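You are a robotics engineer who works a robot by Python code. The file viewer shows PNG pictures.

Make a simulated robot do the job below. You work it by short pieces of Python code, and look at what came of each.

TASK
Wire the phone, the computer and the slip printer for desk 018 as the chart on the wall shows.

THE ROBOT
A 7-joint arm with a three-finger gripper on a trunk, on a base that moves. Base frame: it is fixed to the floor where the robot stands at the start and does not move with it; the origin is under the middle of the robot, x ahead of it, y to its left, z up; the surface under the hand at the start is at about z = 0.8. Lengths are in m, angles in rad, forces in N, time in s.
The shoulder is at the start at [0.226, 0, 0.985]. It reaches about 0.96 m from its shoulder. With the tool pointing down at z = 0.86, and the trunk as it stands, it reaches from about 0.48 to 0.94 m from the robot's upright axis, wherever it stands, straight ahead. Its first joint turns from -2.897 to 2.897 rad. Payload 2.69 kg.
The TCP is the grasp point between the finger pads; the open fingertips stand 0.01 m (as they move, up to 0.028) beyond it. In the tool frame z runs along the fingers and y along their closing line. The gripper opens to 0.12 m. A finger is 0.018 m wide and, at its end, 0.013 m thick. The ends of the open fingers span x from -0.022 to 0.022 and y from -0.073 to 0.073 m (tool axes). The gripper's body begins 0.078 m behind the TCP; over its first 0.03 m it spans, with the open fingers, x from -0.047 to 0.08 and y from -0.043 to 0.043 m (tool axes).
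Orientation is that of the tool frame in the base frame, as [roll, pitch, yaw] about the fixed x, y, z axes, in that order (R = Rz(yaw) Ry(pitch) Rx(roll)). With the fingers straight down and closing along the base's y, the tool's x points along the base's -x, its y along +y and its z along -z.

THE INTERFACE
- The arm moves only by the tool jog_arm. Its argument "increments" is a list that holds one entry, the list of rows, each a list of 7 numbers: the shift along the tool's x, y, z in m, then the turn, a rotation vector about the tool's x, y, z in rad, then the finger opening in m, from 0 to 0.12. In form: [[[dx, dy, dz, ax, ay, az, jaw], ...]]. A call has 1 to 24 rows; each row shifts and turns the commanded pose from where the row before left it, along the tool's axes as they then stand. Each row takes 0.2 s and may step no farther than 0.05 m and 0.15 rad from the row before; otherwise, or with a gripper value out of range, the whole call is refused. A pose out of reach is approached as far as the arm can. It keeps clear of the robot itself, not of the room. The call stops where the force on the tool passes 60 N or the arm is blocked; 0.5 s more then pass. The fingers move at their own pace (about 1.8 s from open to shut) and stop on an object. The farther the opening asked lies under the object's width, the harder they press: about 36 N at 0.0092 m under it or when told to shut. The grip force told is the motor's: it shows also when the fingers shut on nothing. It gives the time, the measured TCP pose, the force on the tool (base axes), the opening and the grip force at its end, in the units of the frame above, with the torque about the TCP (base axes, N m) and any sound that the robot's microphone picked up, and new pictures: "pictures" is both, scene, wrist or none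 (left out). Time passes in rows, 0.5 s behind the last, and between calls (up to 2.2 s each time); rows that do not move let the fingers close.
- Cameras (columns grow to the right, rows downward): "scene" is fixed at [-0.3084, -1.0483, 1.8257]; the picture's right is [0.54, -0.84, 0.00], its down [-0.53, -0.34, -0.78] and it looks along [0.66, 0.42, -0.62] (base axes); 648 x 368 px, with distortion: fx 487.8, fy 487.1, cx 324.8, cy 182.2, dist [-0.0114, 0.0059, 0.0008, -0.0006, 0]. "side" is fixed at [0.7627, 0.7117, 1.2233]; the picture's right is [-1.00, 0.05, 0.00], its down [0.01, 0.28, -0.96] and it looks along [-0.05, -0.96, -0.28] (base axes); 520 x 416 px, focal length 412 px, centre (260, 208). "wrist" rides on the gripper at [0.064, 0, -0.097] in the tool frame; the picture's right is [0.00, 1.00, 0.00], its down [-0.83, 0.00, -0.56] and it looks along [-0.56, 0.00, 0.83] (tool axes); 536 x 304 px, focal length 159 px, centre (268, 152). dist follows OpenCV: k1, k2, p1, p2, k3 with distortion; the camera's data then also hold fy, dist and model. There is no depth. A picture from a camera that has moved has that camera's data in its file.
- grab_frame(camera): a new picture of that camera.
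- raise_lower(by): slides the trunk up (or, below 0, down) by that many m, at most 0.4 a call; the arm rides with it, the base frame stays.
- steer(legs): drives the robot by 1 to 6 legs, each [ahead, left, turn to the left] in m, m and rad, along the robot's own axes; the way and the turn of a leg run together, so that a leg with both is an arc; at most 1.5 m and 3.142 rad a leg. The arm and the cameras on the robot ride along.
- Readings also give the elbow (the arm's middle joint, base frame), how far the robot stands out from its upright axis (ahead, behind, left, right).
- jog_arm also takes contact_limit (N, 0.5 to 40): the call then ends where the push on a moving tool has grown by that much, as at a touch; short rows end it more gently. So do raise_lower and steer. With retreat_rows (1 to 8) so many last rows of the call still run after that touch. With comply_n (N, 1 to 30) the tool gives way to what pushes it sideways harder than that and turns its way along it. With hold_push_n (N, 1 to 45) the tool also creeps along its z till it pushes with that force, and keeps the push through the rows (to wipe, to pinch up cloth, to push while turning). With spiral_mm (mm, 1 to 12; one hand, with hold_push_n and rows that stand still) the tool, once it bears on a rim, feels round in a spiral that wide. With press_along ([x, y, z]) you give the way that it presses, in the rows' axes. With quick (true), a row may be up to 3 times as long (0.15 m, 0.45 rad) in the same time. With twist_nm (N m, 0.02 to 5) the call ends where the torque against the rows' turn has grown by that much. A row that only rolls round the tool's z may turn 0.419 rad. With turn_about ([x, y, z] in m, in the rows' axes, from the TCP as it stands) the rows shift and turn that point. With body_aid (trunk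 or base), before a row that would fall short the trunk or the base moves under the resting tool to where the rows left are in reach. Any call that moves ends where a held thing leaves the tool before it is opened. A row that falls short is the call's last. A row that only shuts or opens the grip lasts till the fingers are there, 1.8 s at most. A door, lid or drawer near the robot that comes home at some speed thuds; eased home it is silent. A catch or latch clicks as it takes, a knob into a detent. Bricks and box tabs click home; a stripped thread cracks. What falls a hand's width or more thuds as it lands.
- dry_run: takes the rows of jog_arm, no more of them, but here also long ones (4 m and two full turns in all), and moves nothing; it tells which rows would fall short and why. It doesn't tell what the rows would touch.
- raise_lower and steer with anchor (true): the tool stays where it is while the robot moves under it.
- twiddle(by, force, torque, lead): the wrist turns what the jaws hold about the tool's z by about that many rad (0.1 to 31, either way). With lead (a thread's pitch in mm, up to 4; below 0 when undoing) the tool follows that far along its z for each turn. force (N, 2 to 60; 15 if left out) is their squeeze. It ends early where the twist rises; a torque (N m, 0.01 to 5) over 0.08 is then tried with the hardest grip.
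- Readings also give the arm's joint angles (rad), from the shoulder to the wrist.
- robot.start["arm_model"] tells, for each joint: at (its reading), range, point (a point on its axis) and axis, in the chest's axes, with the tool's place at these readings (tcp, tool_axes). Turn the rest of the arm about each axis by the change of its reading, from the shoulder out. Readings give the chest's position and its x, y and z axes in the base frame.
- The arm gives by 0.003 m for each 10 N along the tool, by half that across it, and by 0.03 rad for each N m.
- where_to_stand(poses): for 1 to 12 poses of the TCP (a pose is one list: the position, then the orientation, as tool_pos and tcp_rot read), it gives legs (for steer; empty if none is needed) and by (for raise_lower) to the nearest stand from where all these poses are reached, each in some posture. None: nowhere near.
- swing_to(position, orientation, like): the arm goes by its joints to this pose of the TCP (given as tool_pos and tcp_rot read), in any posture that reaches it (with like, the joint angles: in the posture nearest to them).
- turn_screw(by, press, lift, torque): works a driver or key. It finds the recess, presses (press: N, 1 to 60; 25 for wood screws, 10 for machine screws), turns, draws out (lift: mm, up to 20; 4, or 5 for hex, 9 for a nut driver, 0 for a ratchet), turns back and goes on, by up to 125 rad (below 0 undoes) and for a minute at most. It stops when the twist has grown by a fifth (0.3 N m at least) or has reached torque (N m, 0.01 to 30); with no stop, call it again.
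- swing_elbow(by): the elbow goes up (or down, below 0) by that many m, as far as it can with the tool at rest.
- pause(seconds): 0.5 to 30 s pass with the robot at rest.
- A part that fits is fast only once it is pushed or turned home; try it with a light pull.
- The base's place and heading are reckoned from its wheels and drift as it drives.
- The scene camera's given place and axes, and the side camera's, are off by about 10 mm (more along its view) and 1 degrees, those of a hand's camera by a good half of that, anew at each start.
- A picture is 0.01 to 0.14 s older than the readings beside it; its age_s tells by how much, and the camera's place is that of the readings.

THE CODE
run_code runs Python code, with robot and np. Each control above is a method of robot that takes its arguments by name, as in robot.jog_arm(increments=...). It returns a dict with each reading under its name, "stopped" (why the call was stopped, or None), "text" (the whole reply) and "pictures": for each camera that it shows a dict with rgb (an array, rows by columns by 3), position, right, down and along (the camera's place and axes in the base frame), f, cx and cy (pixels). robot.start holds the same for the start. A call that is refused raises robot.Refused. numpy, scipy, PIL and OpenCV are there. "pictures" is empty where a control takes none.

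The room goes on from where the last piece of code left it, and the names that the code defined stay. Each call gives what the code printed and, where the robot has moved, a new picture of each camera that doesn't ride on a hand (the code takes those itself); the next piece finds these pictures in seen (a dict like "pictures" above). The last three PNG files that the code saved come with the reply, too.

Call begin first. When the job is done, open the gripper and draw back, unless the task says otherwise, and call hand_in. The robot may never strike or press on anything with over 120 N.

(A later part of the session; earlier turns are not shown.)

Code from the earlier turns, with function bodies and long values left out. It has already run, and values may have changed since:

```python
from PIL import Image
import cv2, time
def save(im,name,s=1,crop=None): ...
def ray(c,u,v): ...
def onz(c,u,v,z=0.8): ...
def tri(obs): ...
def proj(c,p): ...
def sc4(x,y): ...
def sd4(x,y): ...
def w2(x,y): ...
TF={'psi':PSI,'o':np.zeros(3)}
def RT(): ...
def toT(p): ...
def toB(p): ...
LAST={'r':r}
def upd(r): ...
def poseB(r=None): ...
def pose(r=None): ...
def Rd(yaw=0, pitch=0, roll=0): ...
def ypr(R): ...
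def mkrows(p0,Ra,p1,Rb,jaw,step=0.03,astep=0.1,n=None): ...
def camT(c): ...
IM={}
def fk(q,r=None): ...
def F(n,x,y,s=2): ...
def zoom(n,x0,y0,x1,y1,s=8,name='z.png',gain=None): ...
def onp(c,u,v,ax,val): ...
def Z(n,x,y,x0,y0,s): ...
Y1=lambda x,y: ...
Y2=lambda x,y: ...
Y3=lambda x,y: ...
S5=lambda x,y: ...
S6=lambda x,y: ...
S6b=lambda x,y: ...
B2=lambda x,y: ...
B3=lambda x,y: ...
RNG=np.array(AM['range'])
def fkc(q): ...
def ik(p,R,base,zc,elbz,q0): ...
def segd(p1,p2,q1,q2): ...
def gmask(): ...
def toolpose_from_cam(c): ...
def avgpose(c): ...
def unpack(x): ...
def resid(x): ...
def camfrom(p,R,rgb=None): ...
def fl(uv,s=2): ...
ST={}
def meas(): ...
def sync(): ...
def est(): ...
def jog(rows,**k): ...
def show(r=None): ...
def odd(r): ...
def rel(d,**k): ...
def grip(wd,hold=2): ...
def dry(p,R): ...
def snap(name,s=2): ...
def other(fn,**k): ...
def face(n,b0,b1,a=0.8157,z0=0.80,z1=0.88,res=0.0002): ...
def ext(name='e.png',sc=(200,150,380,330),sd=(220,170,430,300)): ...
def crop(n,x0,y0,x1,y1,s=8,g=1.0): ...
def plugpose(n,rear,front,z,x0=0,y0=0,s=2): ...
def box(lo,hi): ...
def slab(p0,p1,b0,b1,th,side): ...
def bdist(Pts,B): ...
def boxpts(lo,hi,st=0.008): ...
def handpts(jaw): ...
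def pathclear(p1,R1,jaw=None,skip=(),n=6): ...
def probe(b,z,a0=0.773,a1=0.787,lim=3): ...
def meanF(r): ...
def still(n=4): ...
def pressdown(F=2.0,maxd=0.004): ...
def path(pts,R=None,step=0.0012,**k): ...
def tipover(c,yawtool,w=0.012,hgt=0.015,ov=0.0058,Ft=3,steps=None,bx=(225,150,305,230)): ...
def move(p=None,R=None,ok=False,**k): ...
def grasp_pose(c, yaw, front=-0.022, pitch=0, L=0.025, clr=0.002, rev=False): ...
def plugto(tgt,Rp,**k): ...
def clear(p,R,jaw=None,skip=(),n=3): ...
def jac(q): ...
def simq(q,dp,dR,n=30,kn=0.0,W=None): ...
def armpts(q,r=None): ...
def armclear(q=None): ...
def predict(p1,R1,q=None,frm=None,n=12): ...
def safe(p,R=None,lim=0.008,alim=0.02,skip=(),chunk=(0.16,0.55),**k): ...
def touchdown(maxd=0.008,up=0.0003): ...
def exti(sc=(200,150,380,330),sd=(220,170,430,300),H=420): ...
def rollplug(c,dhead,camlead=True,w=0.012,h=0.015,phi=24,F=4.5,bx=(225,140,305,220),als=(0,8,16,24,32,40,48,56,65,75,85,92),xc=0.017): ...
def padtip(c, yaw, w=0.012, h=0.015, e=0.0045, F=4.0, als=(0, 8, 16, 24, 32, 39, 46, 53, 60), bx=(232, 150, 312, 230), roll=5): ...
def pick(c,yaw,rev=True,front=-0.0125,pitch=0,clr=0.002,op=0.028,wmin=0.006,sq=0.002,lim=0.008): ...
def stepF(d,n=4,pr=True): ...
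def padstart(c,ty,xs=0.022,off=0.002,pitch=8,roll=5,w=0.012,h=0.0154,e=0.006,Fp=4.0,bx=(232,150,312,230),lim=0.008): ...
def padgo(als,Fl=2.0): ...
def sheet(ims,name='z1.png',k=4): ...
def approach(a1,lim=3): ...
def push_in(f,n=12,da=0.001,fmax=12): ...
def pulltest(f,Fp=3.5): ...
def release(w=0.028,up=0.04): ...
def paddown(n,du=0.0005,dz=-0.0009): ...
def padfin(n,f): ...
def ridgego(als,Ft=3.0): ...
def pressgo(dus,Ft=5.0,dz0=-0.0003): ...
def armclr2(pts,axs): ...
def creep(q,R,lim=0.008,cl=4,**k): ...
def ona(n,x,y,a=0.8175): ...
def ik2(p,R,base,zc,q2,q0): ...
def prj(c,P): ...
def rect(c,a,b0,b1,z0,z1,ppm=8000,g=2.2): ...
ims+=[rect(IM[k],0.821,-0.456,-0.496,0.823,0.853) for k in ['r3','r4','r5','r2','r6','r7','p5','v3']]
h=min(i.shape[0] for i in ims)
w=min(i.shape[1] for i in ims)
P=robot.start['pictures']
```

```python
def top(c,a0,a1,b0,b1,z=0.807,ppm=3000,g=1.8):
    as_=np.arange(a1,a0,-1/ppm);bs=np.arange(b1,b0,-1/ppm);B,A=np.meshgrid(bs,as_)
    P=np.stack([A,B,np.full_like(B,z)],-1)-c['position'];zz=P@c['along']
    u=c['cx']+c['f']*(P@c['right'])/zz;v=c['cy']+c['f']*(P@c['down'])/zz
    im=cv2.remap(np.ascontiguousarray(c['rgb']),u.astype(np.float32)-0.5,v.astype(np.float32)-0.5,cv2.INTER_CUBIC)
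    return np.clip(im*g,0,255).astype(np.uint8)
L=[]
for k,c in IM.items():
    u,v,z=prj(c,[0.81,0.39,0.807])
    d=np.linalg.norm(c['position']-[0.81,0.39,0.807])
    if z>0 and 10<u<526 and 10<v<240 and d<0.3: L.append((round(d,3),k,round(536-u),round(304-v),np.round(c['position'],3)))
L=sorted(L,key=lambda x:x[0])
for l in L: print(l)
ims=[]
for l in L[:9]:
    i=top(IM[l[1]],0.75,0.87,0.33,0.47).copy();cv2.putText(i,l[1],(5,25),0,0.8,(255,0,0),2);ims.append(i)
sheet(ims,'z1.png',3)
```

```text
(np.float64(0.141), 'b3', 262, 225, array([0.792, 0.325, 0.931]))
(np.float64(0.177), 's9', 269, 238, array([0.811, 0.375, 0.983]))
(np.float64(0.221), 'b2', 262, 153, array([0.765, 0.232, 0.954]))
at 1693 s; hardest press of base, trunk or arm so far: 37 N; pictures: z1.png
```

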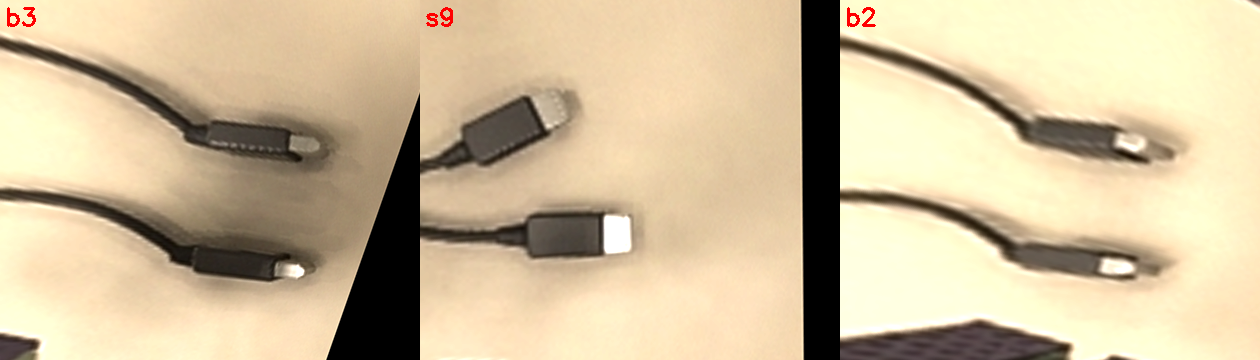

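```python
c1,y1=plugpose('s9',[(148,442),(318,440)],[(138,735),(308,735)],0.8075,235,160,13)
c2,y2=plugpose('s9',[(505,265),(635,210)],[(628,492),(765,430)],0.8075,235,160,13)
print(c1,y1,c2,y2)
p,R=grasp_pose(c1,y1+360,front=-0.027,pitch=-5,clr=0.0008);print(p)
ppm=6000;a1_,b1_=0.87,0.52
im=top(IM['s9'],0.75,a1_,0.38,b1_,z=0.805,ppm=ppm).copy()
def px(P): return (int((b1_-P[1])*ppm),int((a1_-P[0])*ppm))
for jaw,col in((0.024,(255,0,0)),):
    for xs,ys in(((-0.022,-0.004),(jaw/2,jaw/2+0.013)),((0.004,0.022),(jaw/2,jaw/2+0.013)),((-0.009,0.009),(-jaw/2-0.013,-jaw/2))):
        pts=[p+R@np.array([x,y,0.028]) for x,y in((xs[0],ys[0]),(xs[1],ys[0]),(xs[1],ys[1]),(xs[0],ys[1]))]
        cv2.polylines(im,[np.array([px(q) for q in pts])],True,col,2)
Image.fromarray(im).save('z1.png')
print(LAST['r']['joint angles'],RNG)
```

```text
rear [0.7916 0.434  0.8075] front [0.7922 0.4099 0.8075] len 0.0241 yaw -88.6 widths 0.0148 0.0137
rear [0.8216 0.4532 0.8075] front [0.8318 0.4324 0.8075] len 0.0232 yaw -63.7 widths 0.0133 0.0133
[0.7919 0.4219 0.8075] -88.58510038531344 [0.8267 0.4428 0.8075] -63.74937345999919
[0.7916 0.434  0.8306]
[-1.073, 1.812, 1.607, 1.566, 1.328, 1.538, 1.107] [[-2.8623  2.8623]
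 [-1.1519  2.1642]
 [-2.5656  2.5656]
 [ 0.0349  2.5656]
 [-2.8623  2.8623]
 [-2.0071  2.0071]
 [-3.002   3.002 ]]
at 1693 s; hardest press of base, trunk or arm so far: 37 N; pictures: z1.png
```

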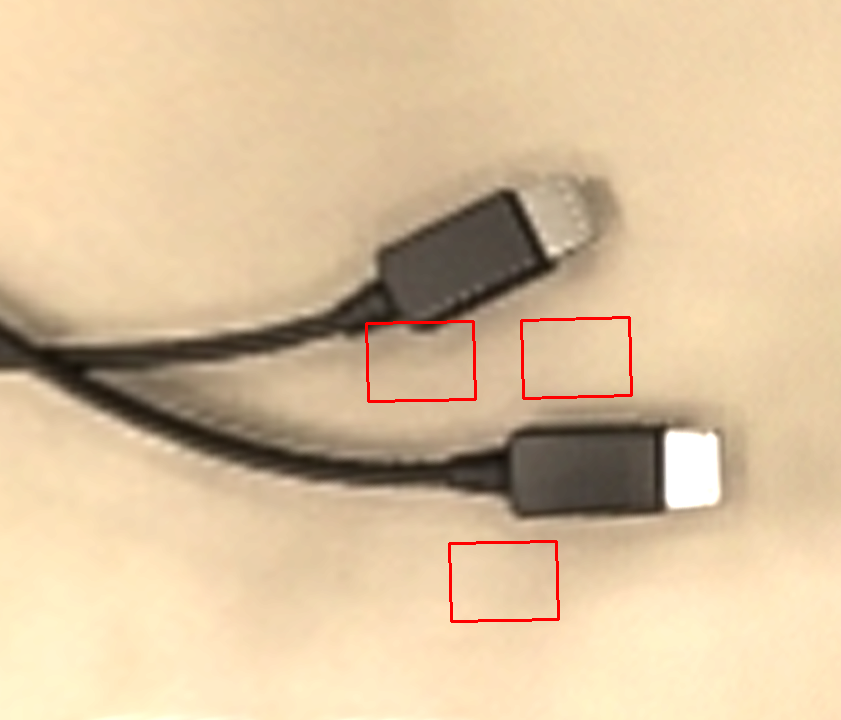

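```python
p0,_=est()
safe([0.80,0.44,0.885],Rd(180,0),jaw=0.05)
safe([p[0],p[1],0.868],Rd(271.4,-5),jaw=0.024,hold=1)
snap('A0')
Image.fromarray(crop('A0',225,110,315,230,8,1.7)).save('z1.png')
```

```text
t 1698.0 T [0.7991 0.4405 0.8851] ypr [-180.    -0.1   -0. ] F [-0.5 -0.7 -0.2] w 0.05 0.1 elb [0.465 0.572 1.146] q [-1.1   1.91  1.66  1.61  1.24  1.47 -0.47] 
    clr (0.028, 'fing', 'jig') (0.155, 'fore', 'wall', 0.0)
t 1703.3 T [0.7917 0.4344 0.8686] ypr [-88.5  -5.    0. ] F [-0.7 -0.9  0.3] w 0.0238 0.0 elb [0.469 0.571 1.138] q [-1.08  1.89  1.67  1.68  1.33  1.49 -2.15] 
    clr (0.031, 'fing', 'jig') (0.162, 'fore', 'wall', 0.0)
at 1703 s; hardest press of base, trunk or arm so far: 37 N; pictures: scene, side, A0.png, z1.png
```

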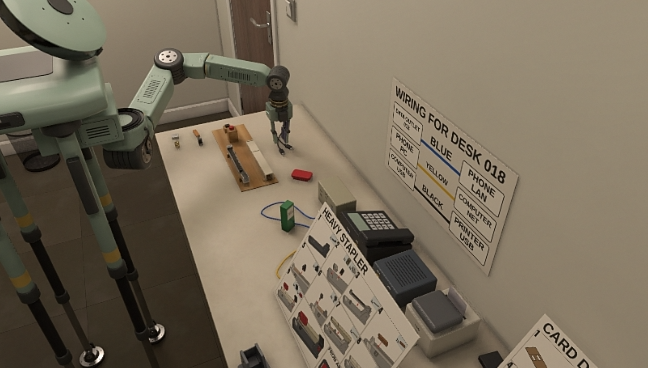

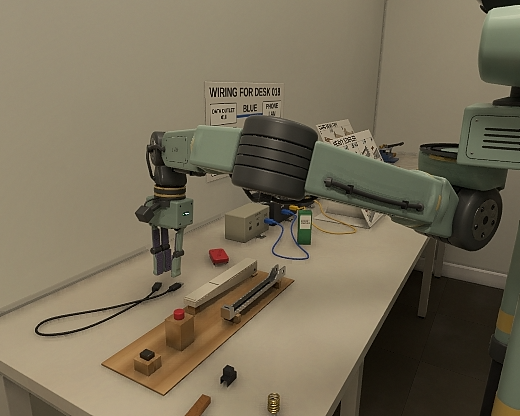

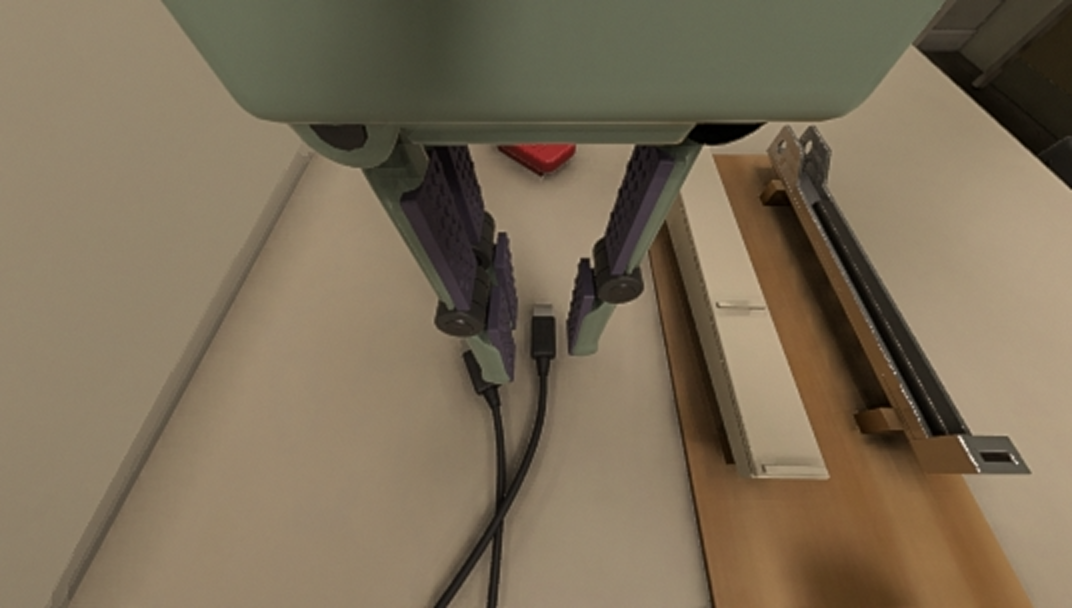

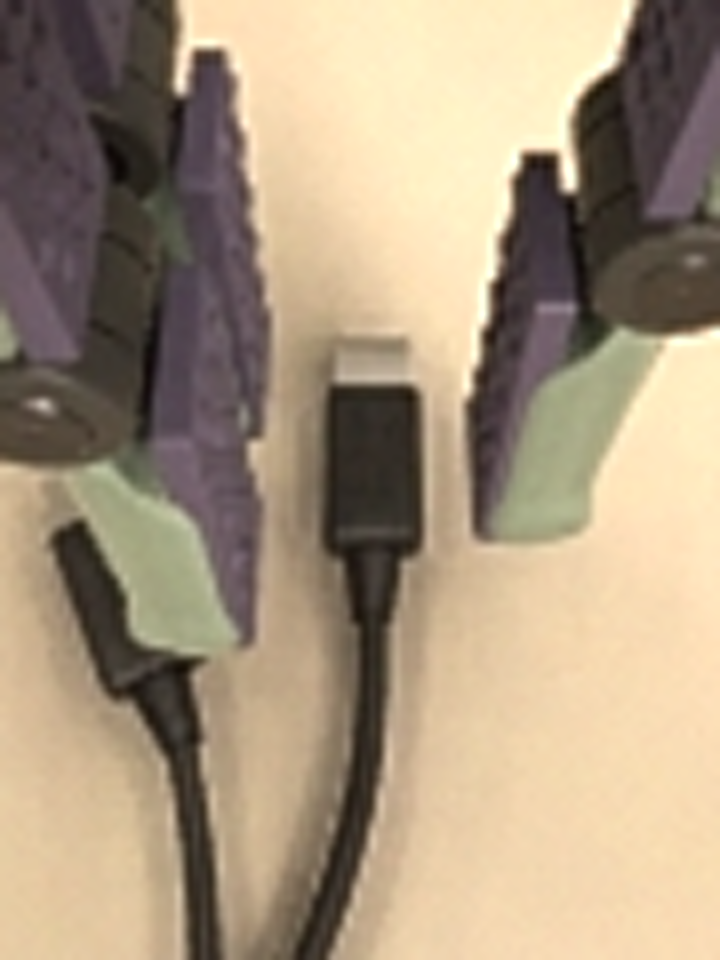

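```python
c1b,y1b=plugpose('A0',[(326,535),(422,535)],[(328,383),(418,383)],0.807,225,110,8)
c1m=(c1+c1b)/2;y1m=(y1+y1b)/2;print(c1m,y1m)
p,R=grasp_pose(c1b,y1m+360,front=-0.026,pitch=-5,clr=0.0008,L=0.024);print(p)
p[0]-=0.001
safe(p+[0,0,0.011],R,step=0.008,hold=1)
snap('A1',0)
Image.fromarray(crop('A1',225,110,315,230,8,1.7)).save('z1.png')
```

```text
rear [0.7901 0.4322 0.807 ] front [0.7909 0.4077 0.807 ] len 0.0245 yaw -88.3 widths 0.0139 0.0139
[0.7912 0.4209 0.8073] -88.41966688446428
[0.7902 0.4315 0.8306]
t 1704.6 T [0.7908 0.4303 0.8409] ypr [-88.6  -5.    0. ] F [-0.8 -0.4  0. ] w 0.0238 0.1 elb [0.474 0.577 1.127] q [-1.08  1.86  1.71  1.7   1.37  1.45 -2.17] 
    clr (0.029, 'fing', 'jig') (0.164, 'fore', 'wall', 0.0)
at 1705 s; hardest press of base, trunk or arm so far: 37 N; pictures: scene, side, z1.png
```

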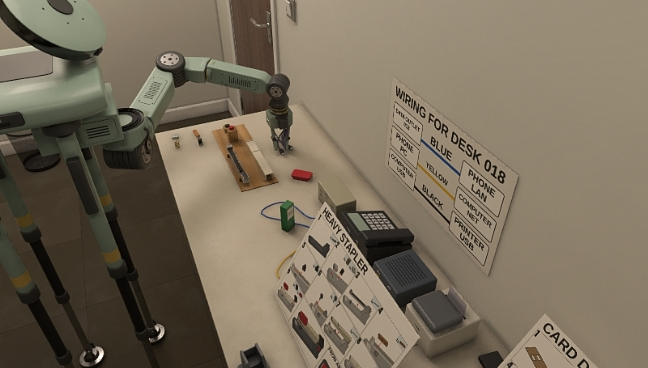

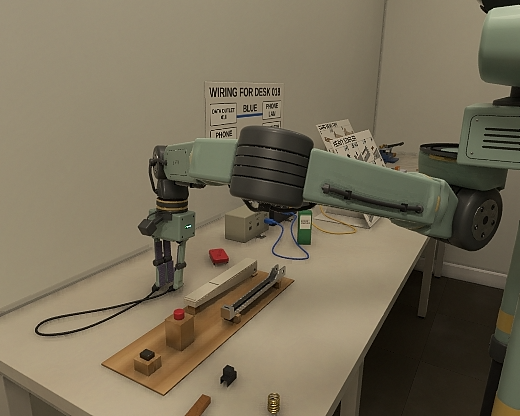

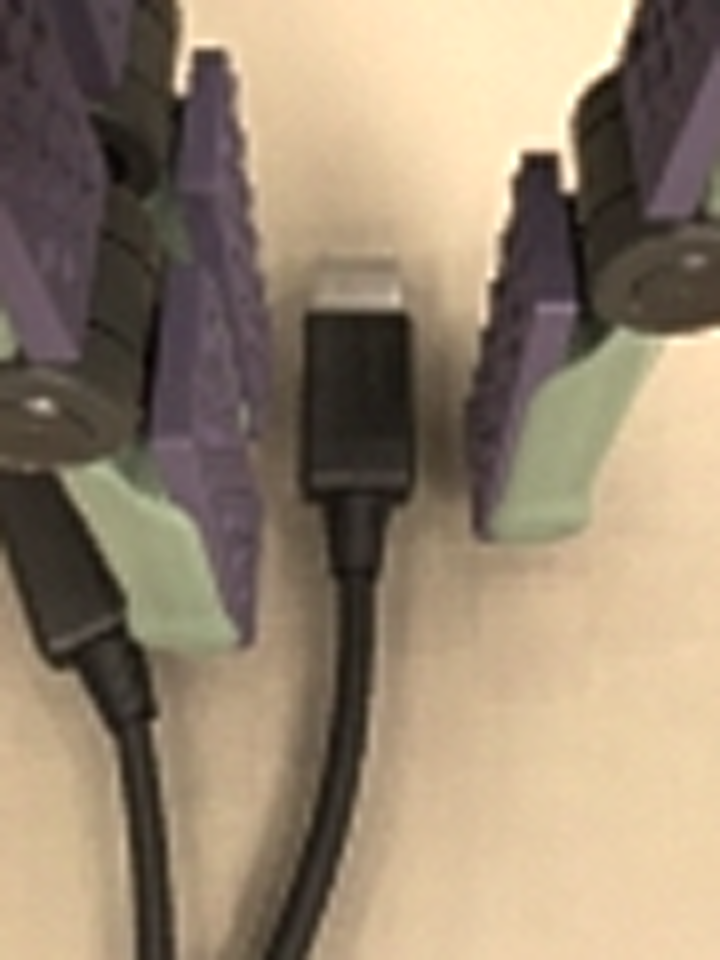

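```python
c1c,y1c=plugpose('A1',[(303,474),(413,474)],[(307,311),(409,311)],0.807,225,110,8)
p,R=grasp_pose(c1c,y1m+360,front=-0.026,pitch=-5,clr=0.0008,L=0.024);print(p)
p[0]-=0.0008
safe([p[0],p[1],0.839],R,step=0.004,quiet=True)
r=touchdown(0.013,up=0)
show(r)
snap('A2',0)
Image.fromarray(crop('A2',225,110,315,230,8,1.7)).save('z1.png')
```

```text
rear [0.7911 0.4303 0.807 ] front [0.7917 0.4069 0.807 ] len 0.0235 yaw -88.4 widths 0.0138 0.0137
[0.7911 0.4302 0.8306]
  touchdown [0.7907 0.4299 0.8294] True
t 1709.0 T [0.7907 0.4299 0.8294] ypr [-88.6  -4.9   0. ] F [ 0.1 -0.2  1.5] w 0.0238 0.0 elb [0.475 0.574 1.12 ] q [-1.08  1.85  1.72  1.71  1.38  1.44 -2.18] STOP stopped in row 15: the force on the tool changed by as much as was asked; the commanded pose now lies on the row's line, as far along as the tool got
   >> stopped in row 15: the force on the tool changed by as much as was asked; the commanded pose now lies on the row's line, as far along as the tool got
at 1709 s; hardest press of base, trunk or arm so far: 37 N; pictures: scene, side, z1.png
```

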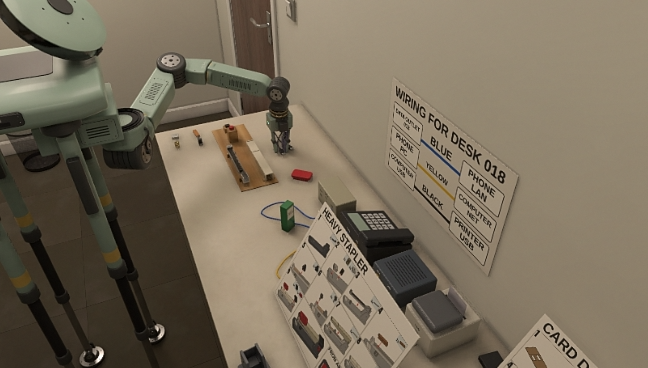

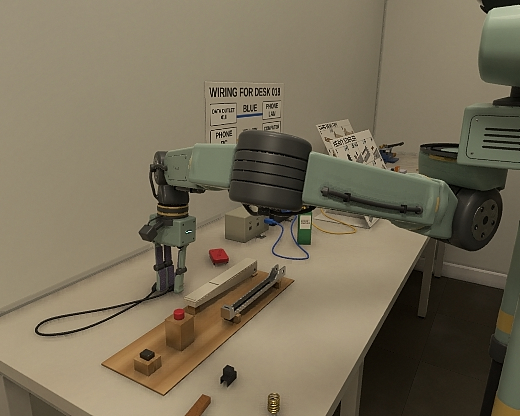

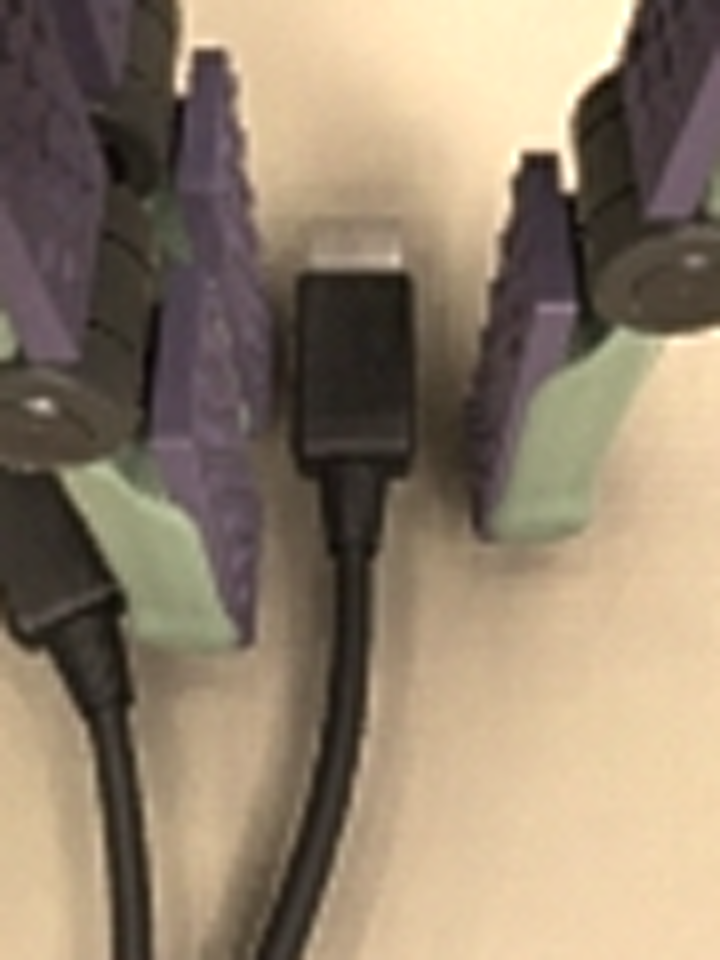

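```python
rel([0.001,0,0.0008],quiet=True,hold=1)
grip(0.016,0);r=grip(0.004,2)
ZG=ST['pm'][2];print('ZG',ZG)
snap('A3',0)
rel([0,0,0.03],step=0.005,hold=1)
snap('A4',0)
Image.fromarray(np.hstack([crop(n,240,115,300,205,9,1.9) for n in('A3','A4')])).save('z1.png')
```

```text
t 1710.1 T [0.7915 0.4305 0.8303] ypr [-88.1  -4.9   0.1] F [-0.3 -0.8  0. ] w 0.016 0.0 elb [0.475 0.573 1.12 ] q [-1.07  1.85  1.72  1.7   1.38  1.44 -2.19] 
   >> mean force: [0.33, -0.14, 0.07]
t 1711.3 T [0.7915 0.4305 0.8303] ypr [-88.1  -5.    0.1] F [0.4 0.4 0.3] w 0.015 35.6 elb [0.475 0.573 1.12 ] q [-1.07  1.85  1.72  1.7   1.38  1.44 -2.19] 
   >> mean force: [0.14, -0.11, -0.1]
ZG 0.8302623005798807
t 1713.0 T [0.7918 0.4293 0.8609] ypr [-88.1  -5.    0.1] F [-0.4 -0.1  0.3] w 0.015 35.9 elb [0.471 0.571 1.135] q [-1.08  1.89  1.68  1.69  1.34  1.48 -2.17]
at 1713 s; hardest press of base, trunk or arm so far: 37 N; pictures: scene, side, z1.png
```

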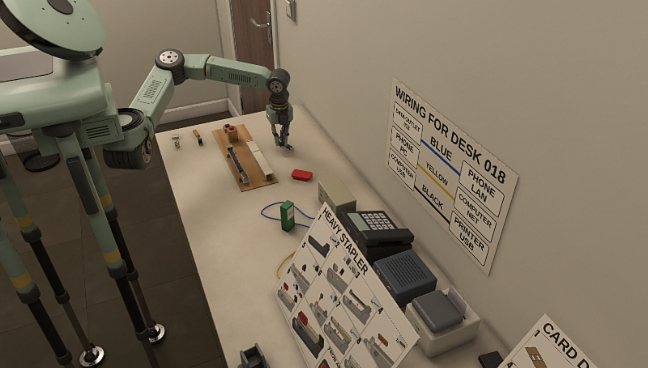

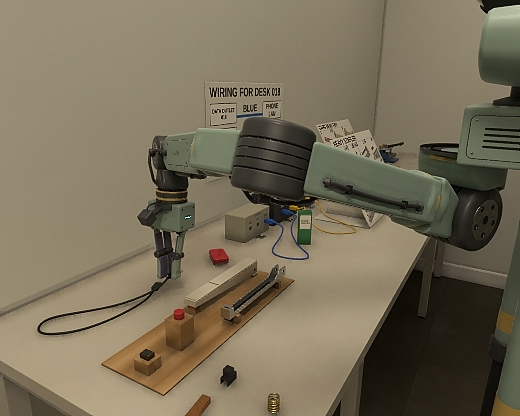

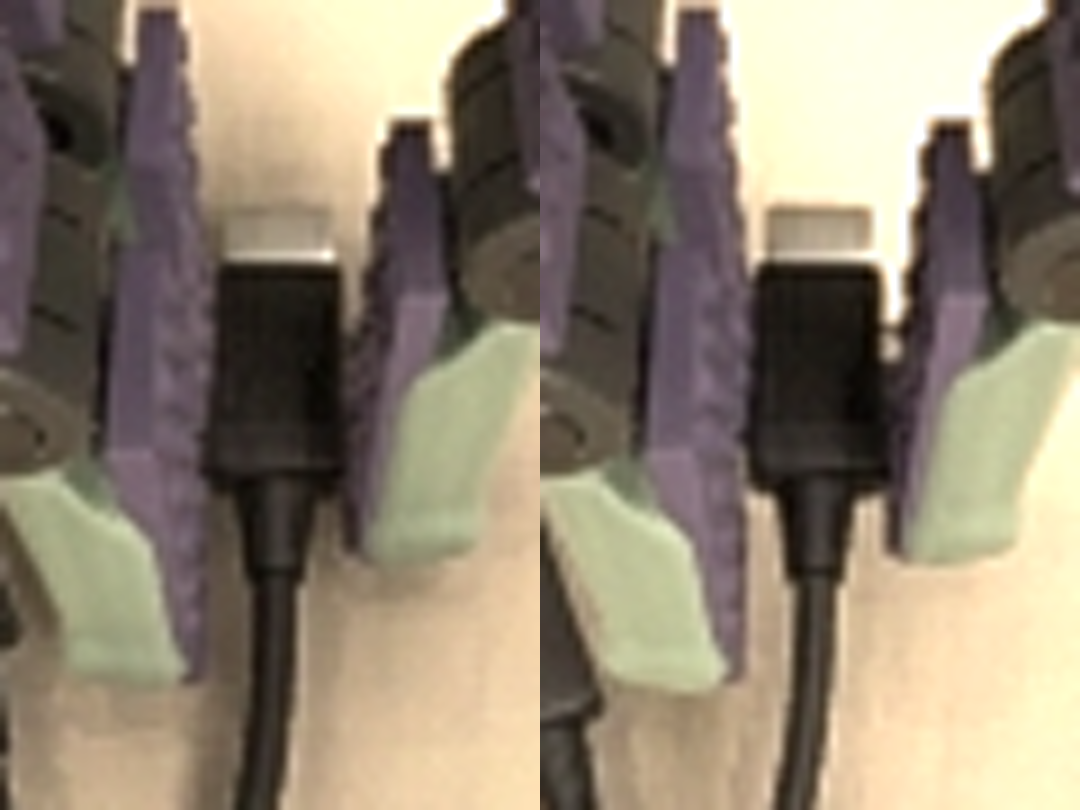

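```python
tr=[(506,375),(510,340),(520,305),(540,275),(575,240),(610,207),(632,180),(638,163),(628,151),(605,147),(580,151),(558,172),(545,205),(539,250),(540,300),(546,335),(552,348)]
Pt=np.array([onz(*F('s9',x,y),0.802) for x,y in tr]);print('cable',np.linalg.norm(np.diff(Pt,axis=0),axis=1).sum())
safe([0.81,0.46,0.98],Rd(265,-5),step=0.02,quiet=True)
safe([0.82,0.48,1.05],Rd(180,0),step=0.02,astep=0.08)
safe([0.81,0.48,1.10],Rd(90,0,-10),step=0.02,astep=0.08)
safe([0.82,0.47,1.15],Rd(0,20),step=0.02,astep=0.08)
snap('A5')
```

```text
cable 0.5442681891666102
t 1720.3 T [0.8196 0.4796 1.0507] ypr [-180.     0.1    0.1] F [ 0.9 -0.8  0.4] w 0.015 35.8 elb [0.489 0.545 1.162] q [-1.    1.94  1.35  1.23  1.28  1.9  -0.3 ] 
    clr (0.088, 'cam', 'wall') (0.136, 'fore', 'wall', 0.0)
t 1726.9 T [0.8104 0.4808 1.099 ] ypr [89.8  0.3 -9.8] F [0.6 1.  0. ] w 0.015 35.8 elb [0.466 0.565 1.155] q [-1.07  1.9   1.13  1.34  1.39  1.9   1.22] 
    clr (0.091, 'cam', 'wall') (0.17, 'upper', 'table', 0.0)
t 1733.2 T [0.8222 0.469  1.1501] ypr [ 0.3 20.2  0. ] F [0.8 0.6 0. ] w 0.015 35.7 elb [0.464 0.567 1.16 ] q [-1.08  1.9   1.01  1.37  1.46  1.84  2.75] 
    clr (0.15, 'fing', 'wall') (0.17, 'upper', 'table', 0.0)
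at 1734 s; hardest press of base, trunk or arm so far: 37 N; pictures: scene, side, A5.png
```

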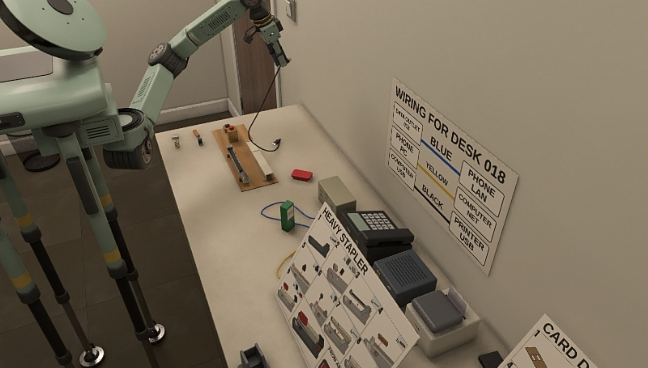

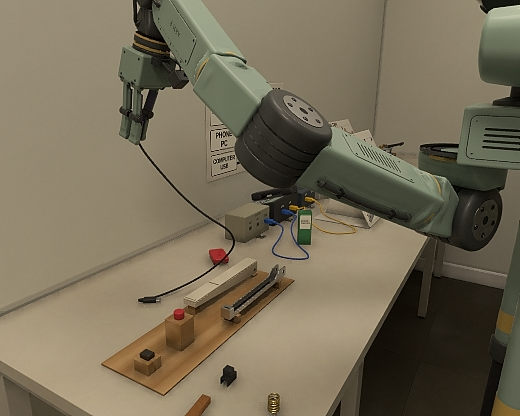

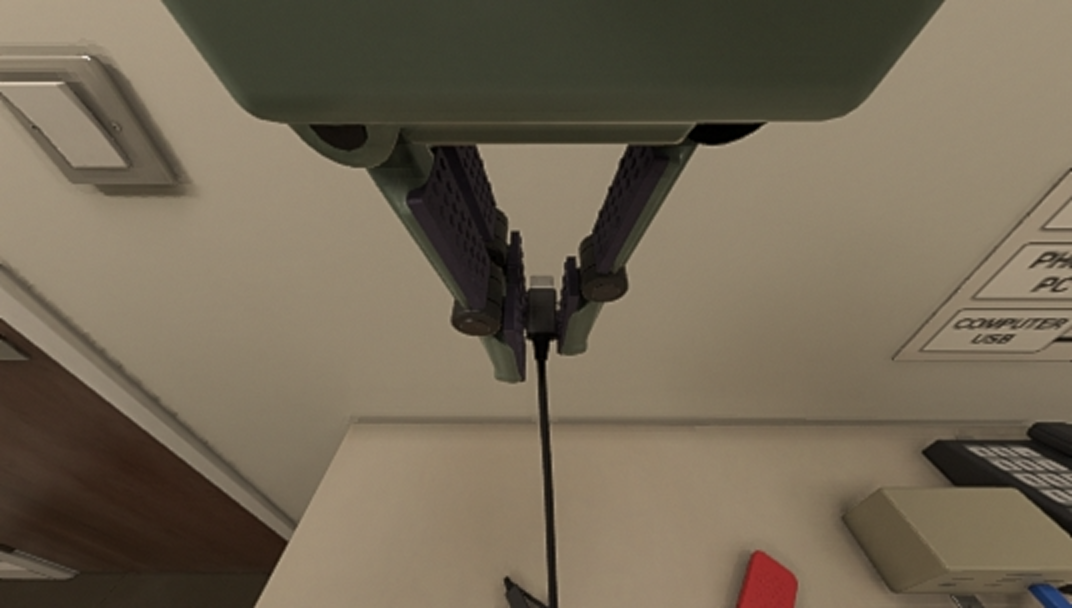

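```python
safe([0.82,0.50,1.28],Rd(0,50),step=0.015,astep=0.06)
ext('z1.png',sc=(150,0,400,250),sd=(20,0,320,340))
print(dry([0.82,0.50,1.46],Rd(0,70))['text'][:10])
```

```text
t 1738.0 T [0.8206 0.5    1.2798] ypr [ 0.  49.7 -0.2] F [-0.5  0.2  0. ] w 0.015 35.7 elb [0.412 0.59  1.166] q [-1.23  1.9   0.76  1.46  1.6   1.57  2.79] 
    clr (0.144, 'fing', 'wall') (0.169, 'upper', 'table', 0.0)
every row is in reach
every row
at 1738 s; hardest press of base, trunk or arm so far: 37 N; pictures: scene, side, z1.png
```

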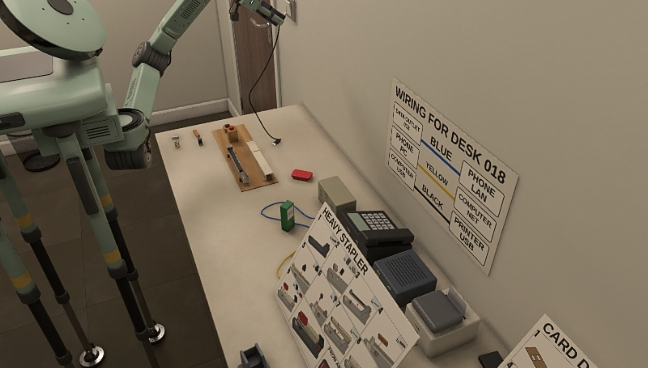

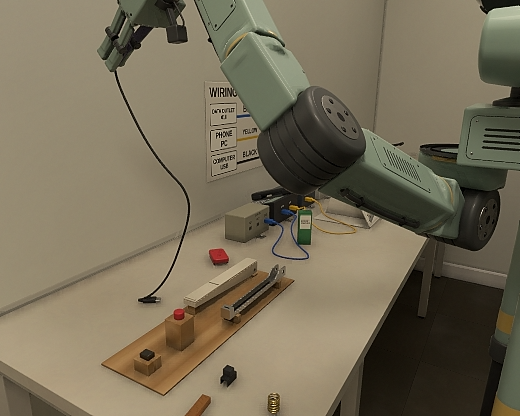

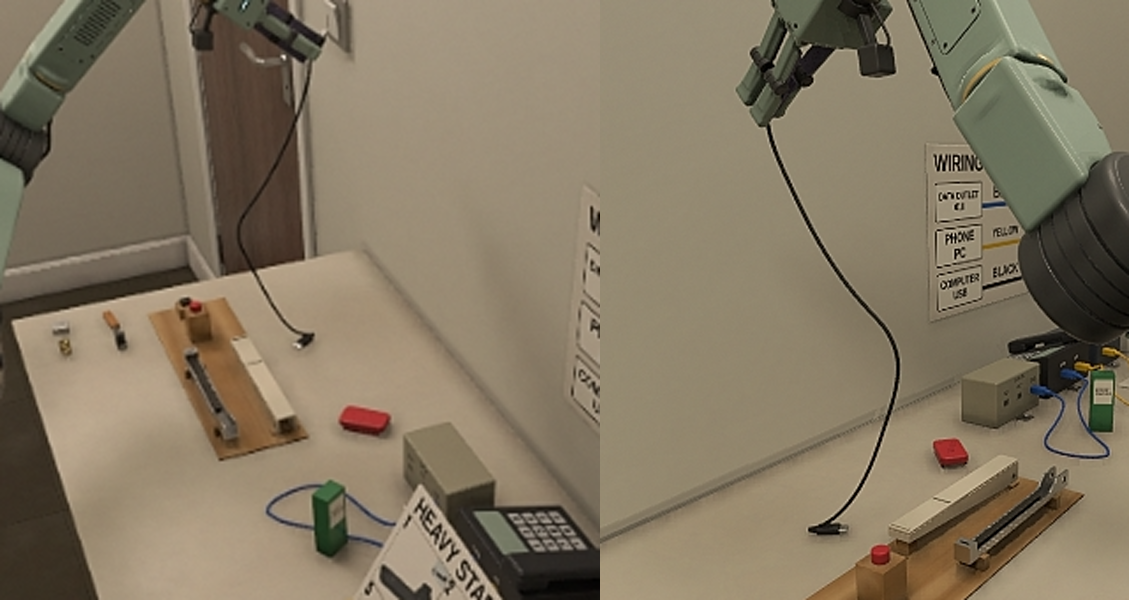

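```python
safe([0.83,0.51,1.38],Rd(0,65),step=0.01,astep=0.04,hold=3)
ext('z1.png',sc=(150,0,400,250),sd=(20,0,320,340))
```

```text
t 1741.3 T [0.8314 0.5114 1.38  ] ypr [-0.1 64.9  0.1] F [-0.2 -0.5  0.3] w 0.015 35.8 elb [0.415 0.578 1.191] q [-1.21  1.96  0.68  1.34  1.66  1.4   2.86] 
   >> mean force: [-0.15, 0.25, 0.05]
    clr (0.135, 'fing', 'wall') (0.169, 'upper', 'table', 0.0)
at 1741 s; hardest press of base, trunk or arm so far: 37 N; pictures: scene, side, z1.png
```

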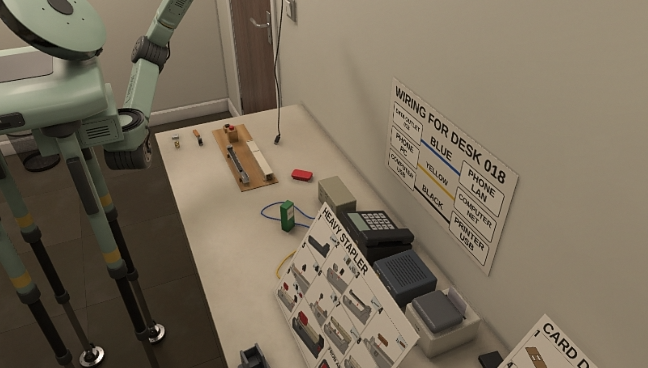

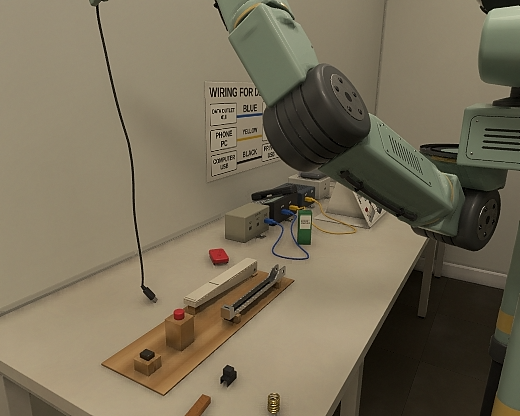

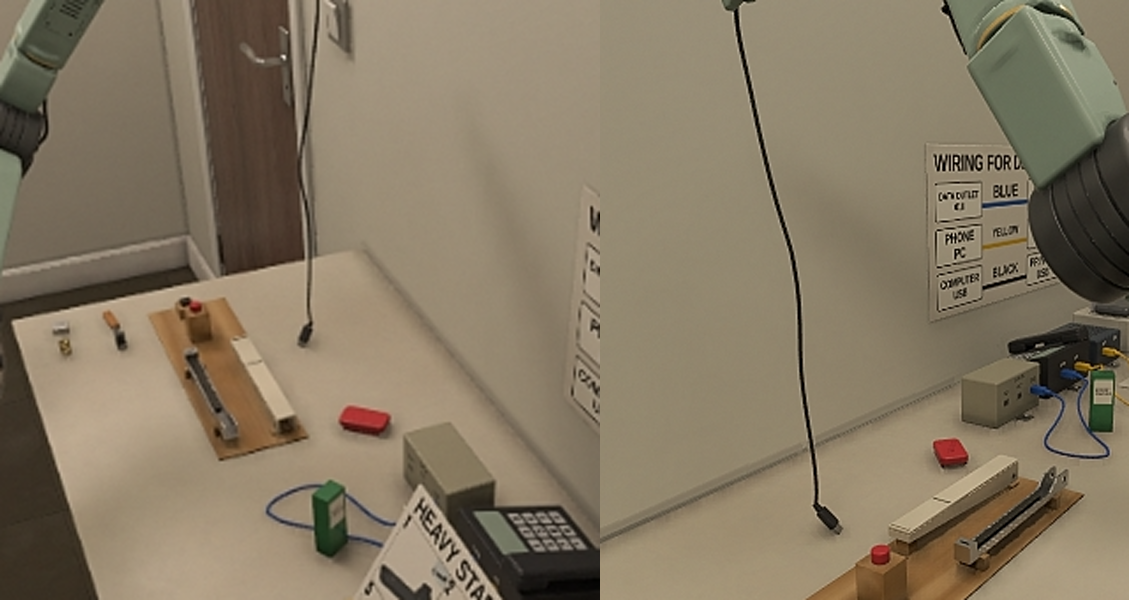

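```python
safe([0.80,0.50,1.49],Rd(0,70),step=0.01,astep=0.04,hold=3)
other(robot.pause,seconds=3)
ext('z1.png',sc=(150,0,400,250),sd=(20,0,320,340))
```

```text
t 1744.8 T [0.8    0.5001 1.4907] ypr [-0.1 70.   0.1] F [-1.   0.3 -0.7] w 0.015 36.5 elb [0.42  0.534 1.244] q [-1.11  2.13  0.54  1.07  1.71  1.49  2.95] 
   >> mean force: [-0.15, -0.05, -0.08]
    clr (0.14, 'fing', 'wall') (0.169, 'upper', 'table', 0.0)
t 1748.3 T [0.8001 0.5001 1.4906] ypr [-0.  70.   0.1] F [-0.3  0.1  0.1] w 0.015 35.5 elb [0.42  0.534 1.244] q [-1.11  2.13  0.54  1.07  1.71  1.49  2.95] 
   >> mean force: [-0.05, -0.08, -0.35]
at 1748 s; hardest press of base, trunk or arm so far: 37 N; pictures: scene, side, z1.png
```

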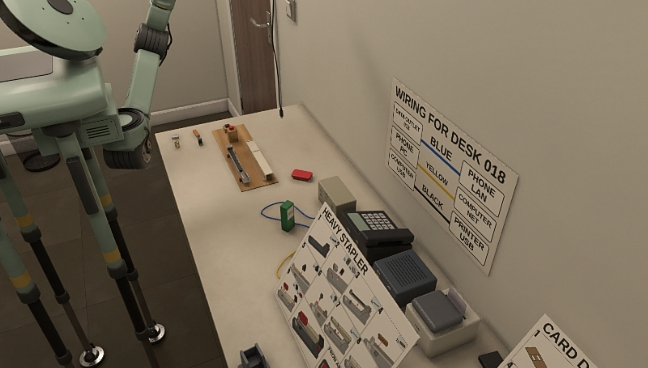

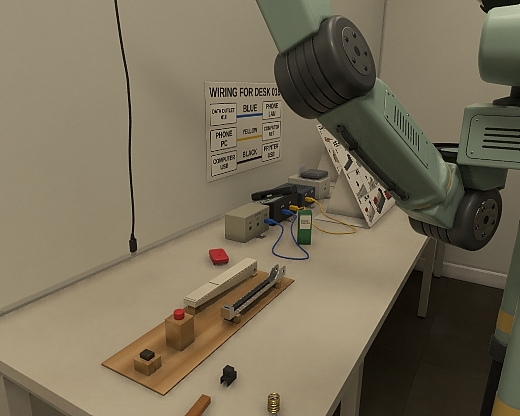

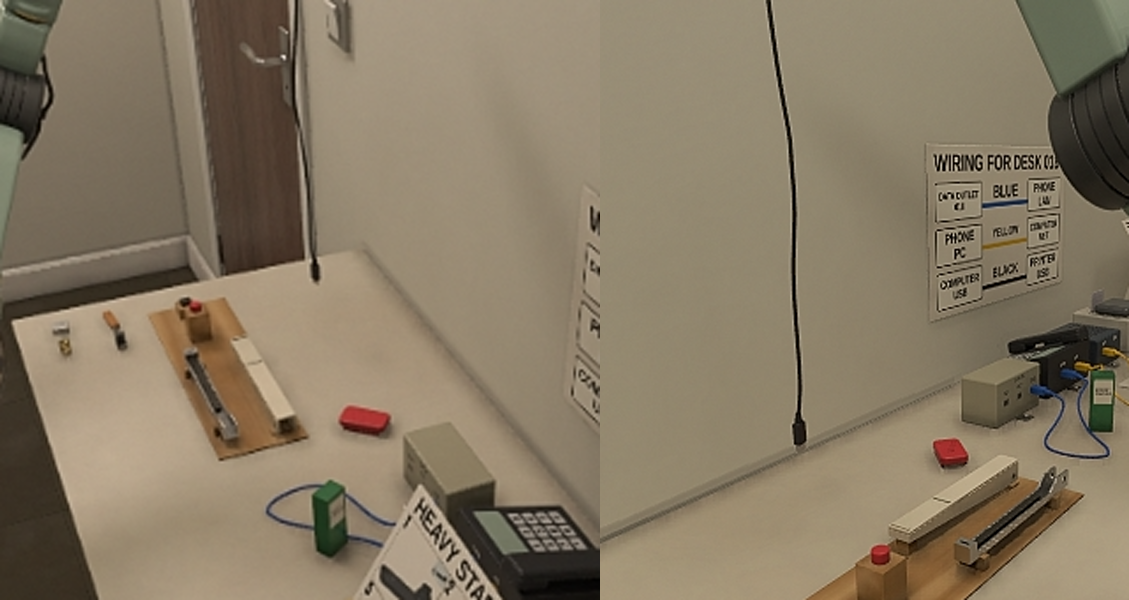

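```python
print(LAST['r']['text'])
for tgt,R_ in (([0.52,0.05,1.48],Rd(-30,50)),([0.52,0.05,1.48],Rd(0,50)),([0.52,0.05,1.48],Rd(-30,70)),([0.55,0.15,1.48],Rd(0,40))):
    print(tgt,ypr(R_).round()); dry(tgt,R_); print(np.round(predict(tgt,R_)[-1],2))
```

```text
t: 1748.3
tool_pos: [0.9413, -0.0318, 1.4888]
tcp_rot: [3.137, 1.223, 2.544]
wrist_force: [-0.2, 0.2, 0.1]
mean force: [-0.05, -0.08, -0.35]
wrist_torque: [0.01, 0.02, -0.01]
width: 0.015
finger_force: 35.5
joint angles: [-1.107, 2.133, 0.543, 1.072, 1.712, 1.491, 2.948]
elbow: [0.6471, 0.2078, 1.2442]
trunk travel left (down, up): [-0.604, 0.009]
robot x, y, heading: [0.2022, 0.1998, -0.574]
stands out: [0.781, 0.306, 0.318, 0.306]
chest position: [0.3095, 0.1315, 1.0272]
chest axes: [[0.8382, -0.5453, 0.0], [0.5453, 0.8382, 0.0], [0.0, 0.0, 1.0]]
hardest press of base, trunk or arm so far: 37 N
stops so far: 1
[0.52, 0.05, 1.48] [-30.  50.   0.]
would fall short: row 6, 7, 8, 9, 10, 11, 12 (row 6: joint 2, 6 at its end (1 is at the shoulder); short by 0.034 m and 0.035 rad; no clear posture reaches the last pose from here; it does with the tool turned by [-0.436, 0.052, -0.279] rad about the base axes; with body_aid the robot looks for a place from which the rows are in reach)
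[-0.8   2.64  0.44  1.25  1.11  1.82  2.36]
[0.52, 0.05, 1.48] [-0. 50.  0.]
would fall short: row 5, 6, 7, 8, 9, 10, 11, 12 (row 5: joint 2, 6 at its end (1 is at the shoulder); short by 0.039 m and 0.035 rad; no clear posture reaches the last pose from here; it does with the tool turned by [-0.017, -0.436, 0.279] rad about the base axes; with body_aid the robot looks for a place from which the rows are in reach)
[-0.9   2.91  0.58  1.11  1.14  1.97  2.1 ]
[0.52, 0.05, 1.48] [-30.  70.   0.]
would fall short: row 9, 10, 11, 12 (row 9: joint 2, 6 at its end (1 is at the shoulder); short by 0.045 m and 0.035 rad; no clear posture reaches the last pose from here; it does with the base 0.0 m ahead and 0.2 to the left; it does with the tool turned by [-0.14, -0.14, 0.175] rad about the base axes; with body_aid the robot looks for a place from which the rows are in reach)
[-0.94  2.49  0.28  1.62  1.35  1.58  2.19]
[0.55, 0.15, 1.48] [-0. 40.  0.]
would fall short: row 5, 6, 7, 8, 9, 10, 11, 12 (row 5: joint 2, 6 at its end (1 is at the shoulder); short by 0.038 m and 0.052 rad; no clear posture reaches the last pose from here; it does with the tool turned by [0.035, -0.471, 0.244] rad about the base axes; with body_aid the robot looks for a place from which the rows are in reach)
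[-0.92  2.73  0.54  1.07  1.16  2.12  2.24]
at 1748 s; hardest press of base, trunk or arm so far: 37 N; pictures: scene, side
```

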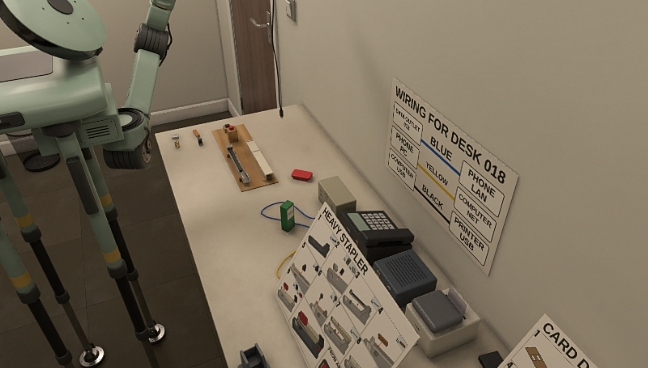

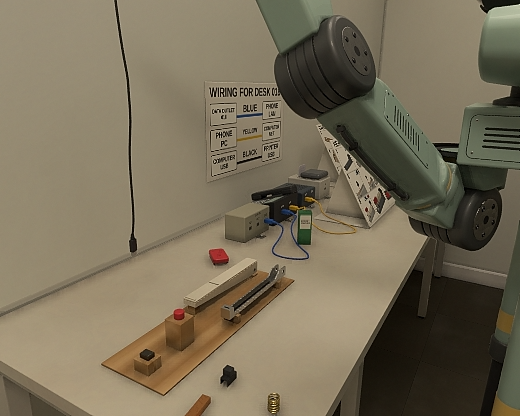

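```python
L=[]
for k,c in IM.items():
    u,v,z=prj(c,[-0.6,0.0,0.0])
    if z>0 and 5<u<531 and 5<v<240: L.append((k,round(536-u),round(304-v),np.round(c['position'],2),np.round(c['along'],2)))
for l in L: print(l)
ims=[]
for l in L[:6]:
    c=IM[l[0]];i=np.clip(cv2.resize(c['rgb'],None,fx=1.2,fy=1.2)*1.6,0,255).astype(np.uint8)
    for a_ in (-0.3,-0.6,-0.9):
        for b_ in (-0.5,0,0.5):
            u,v,z=prj(c,[a_,b_,0])
            if z>0: cv2.circle(i,(int(u*1.2),int(v*1.2)),3,(255,0,0),-1)
    ims.append(i[::-1,::-1])
if ims: sheet(ims,'z1.png',2)
```

```text
('c6', 110, 197, array([ 0.54, -0.46,  1.19]), array([ 0.07,  0.47, -0.88]))
('t1', 78, 219, array([ 0.47, -0.17,  0.94]), array([-0.01,  0.55, -0.83]))
('t2', 74, 212, array([ 0.52, -0.21,  0.94]), array([-0.01,  0.55, -0.83]))
('t3', 74, 212, array([ 0.52, -0.21,  0.94]), array([-0.01,  0.55, -0.83]))
('t4', 83, 214, array([ 0.52, -0.21,  0.99]), array([-0.01,  0.55, -0.83]))
('t5', 184, 119, array([ 0.61, -0.16,  0.98]), array([-0.4 ,  0.38, -0.84]))
('t6', 281, 95, array([ 0.7 , -0.1 ,  0.97]), array([-0.55, -0.01, -0.83]))
('t7', 282, 93, array([ 0.7 , -0.1 ,  0.94]), array([-0.55, -0.02, -0.83]))
('t8', 282, 96, array([ 0.7 , -0.1 ,  0.98]), array([-0.55, -0.02, -0.83]))
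('u6', 323, 95, array([ 0.83, -0.03,  1.  ]), array([-0.51, -0.2 , -0.83]))
('m8', 46, 218, array([ 0.7 , -0.13,  0.97]), array([-0.03,  0.55, -0.83]))
('m9', 44, 220, array([ 0.7 , -0.13,  0.97]), array([-0.03,  0.55, -0.83]))
('n0', 339, 94, array([ 0.82, -0.05,  0.94]), array([-0.5 , -0.24, -0.83]))
('n1', 340, 94, array([ 0.82, -0.05,  0.94]), array([-0.49, -0.24, -0.83]))
('n2', 339, 97, array([ 0.82, -0.05,  0.96]), array([-0.49, -0.24, -0.83]))
('o3', 58, 238, array([ 0.56, -0.17,  0.98]), array([ 0.03,  0.55, -0.84]))
('o4', 247, 88, array([ 0.78, -0.13,  0.94]), array([-0.54,  0.13, -0.83]))
('o5', 243, 92, array([ 0.76, -0.14,  0.96]), array([-0.53,  0.15, -0.83]))
('o9', 160, 95, array([ 0.7 , -0.14,  0.99]), array([-0.26,  0.24, -0.94]))
('p0', 365, 69, array([ 0.71, -0.08,  0.95]), array([-0.3 , -0.19, -0.93]))
('p1', 363, 71, array([ 0.71, -0.08,  0.98]), array([-0.3 , -0.19, -0.94]))
('p2', 274, 92, array([ 0.74, -0.1 ,  0.97]), array([-0.55,  0.02, -0.84]))
('p3', 273, 92, array([ 0.73, -0.1 ,  0.97]), array([-0.55,  0.02, -0.84]))
('p4', 271, 93, array([ 0.74, -0.09,  0.97]), array([-0.55,  0.02, -0.83]))
('p9', 281, 93, array([ 0.74, -0.1 ,  0.97]), array([-0.55, -0.01, -0.83]))
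('q0', 239, 94, array([ 0.74, -0.09,  0.97]), array([-0.53,  0.15, -0.83]))
('A0', 479, 163, array([0.79, 0.49, 0.98]), array([ 0.02, -0.48, -0.88]))
('A1', 483, 161, array([0.79, 0.49, 0.95]), array([ 0.02, -0.48, -0.88]))
('A2', 485, 161, array([0.79, 0.49, 0.94]), array([ 0.02, -0.48, -0.88]))
('A3', 488, 162, array([0.79, 0.49, 0.94]), array([ 0.03, -0.48, -0.88]))
('A4', 482, 164, array([0.79, 0.49, 0.97]), array([ 0.03, -0.48, -0.88]))
at 1748 s; hardest press of base, trunk or arm so far: 37 N; pictures: z1.png
```

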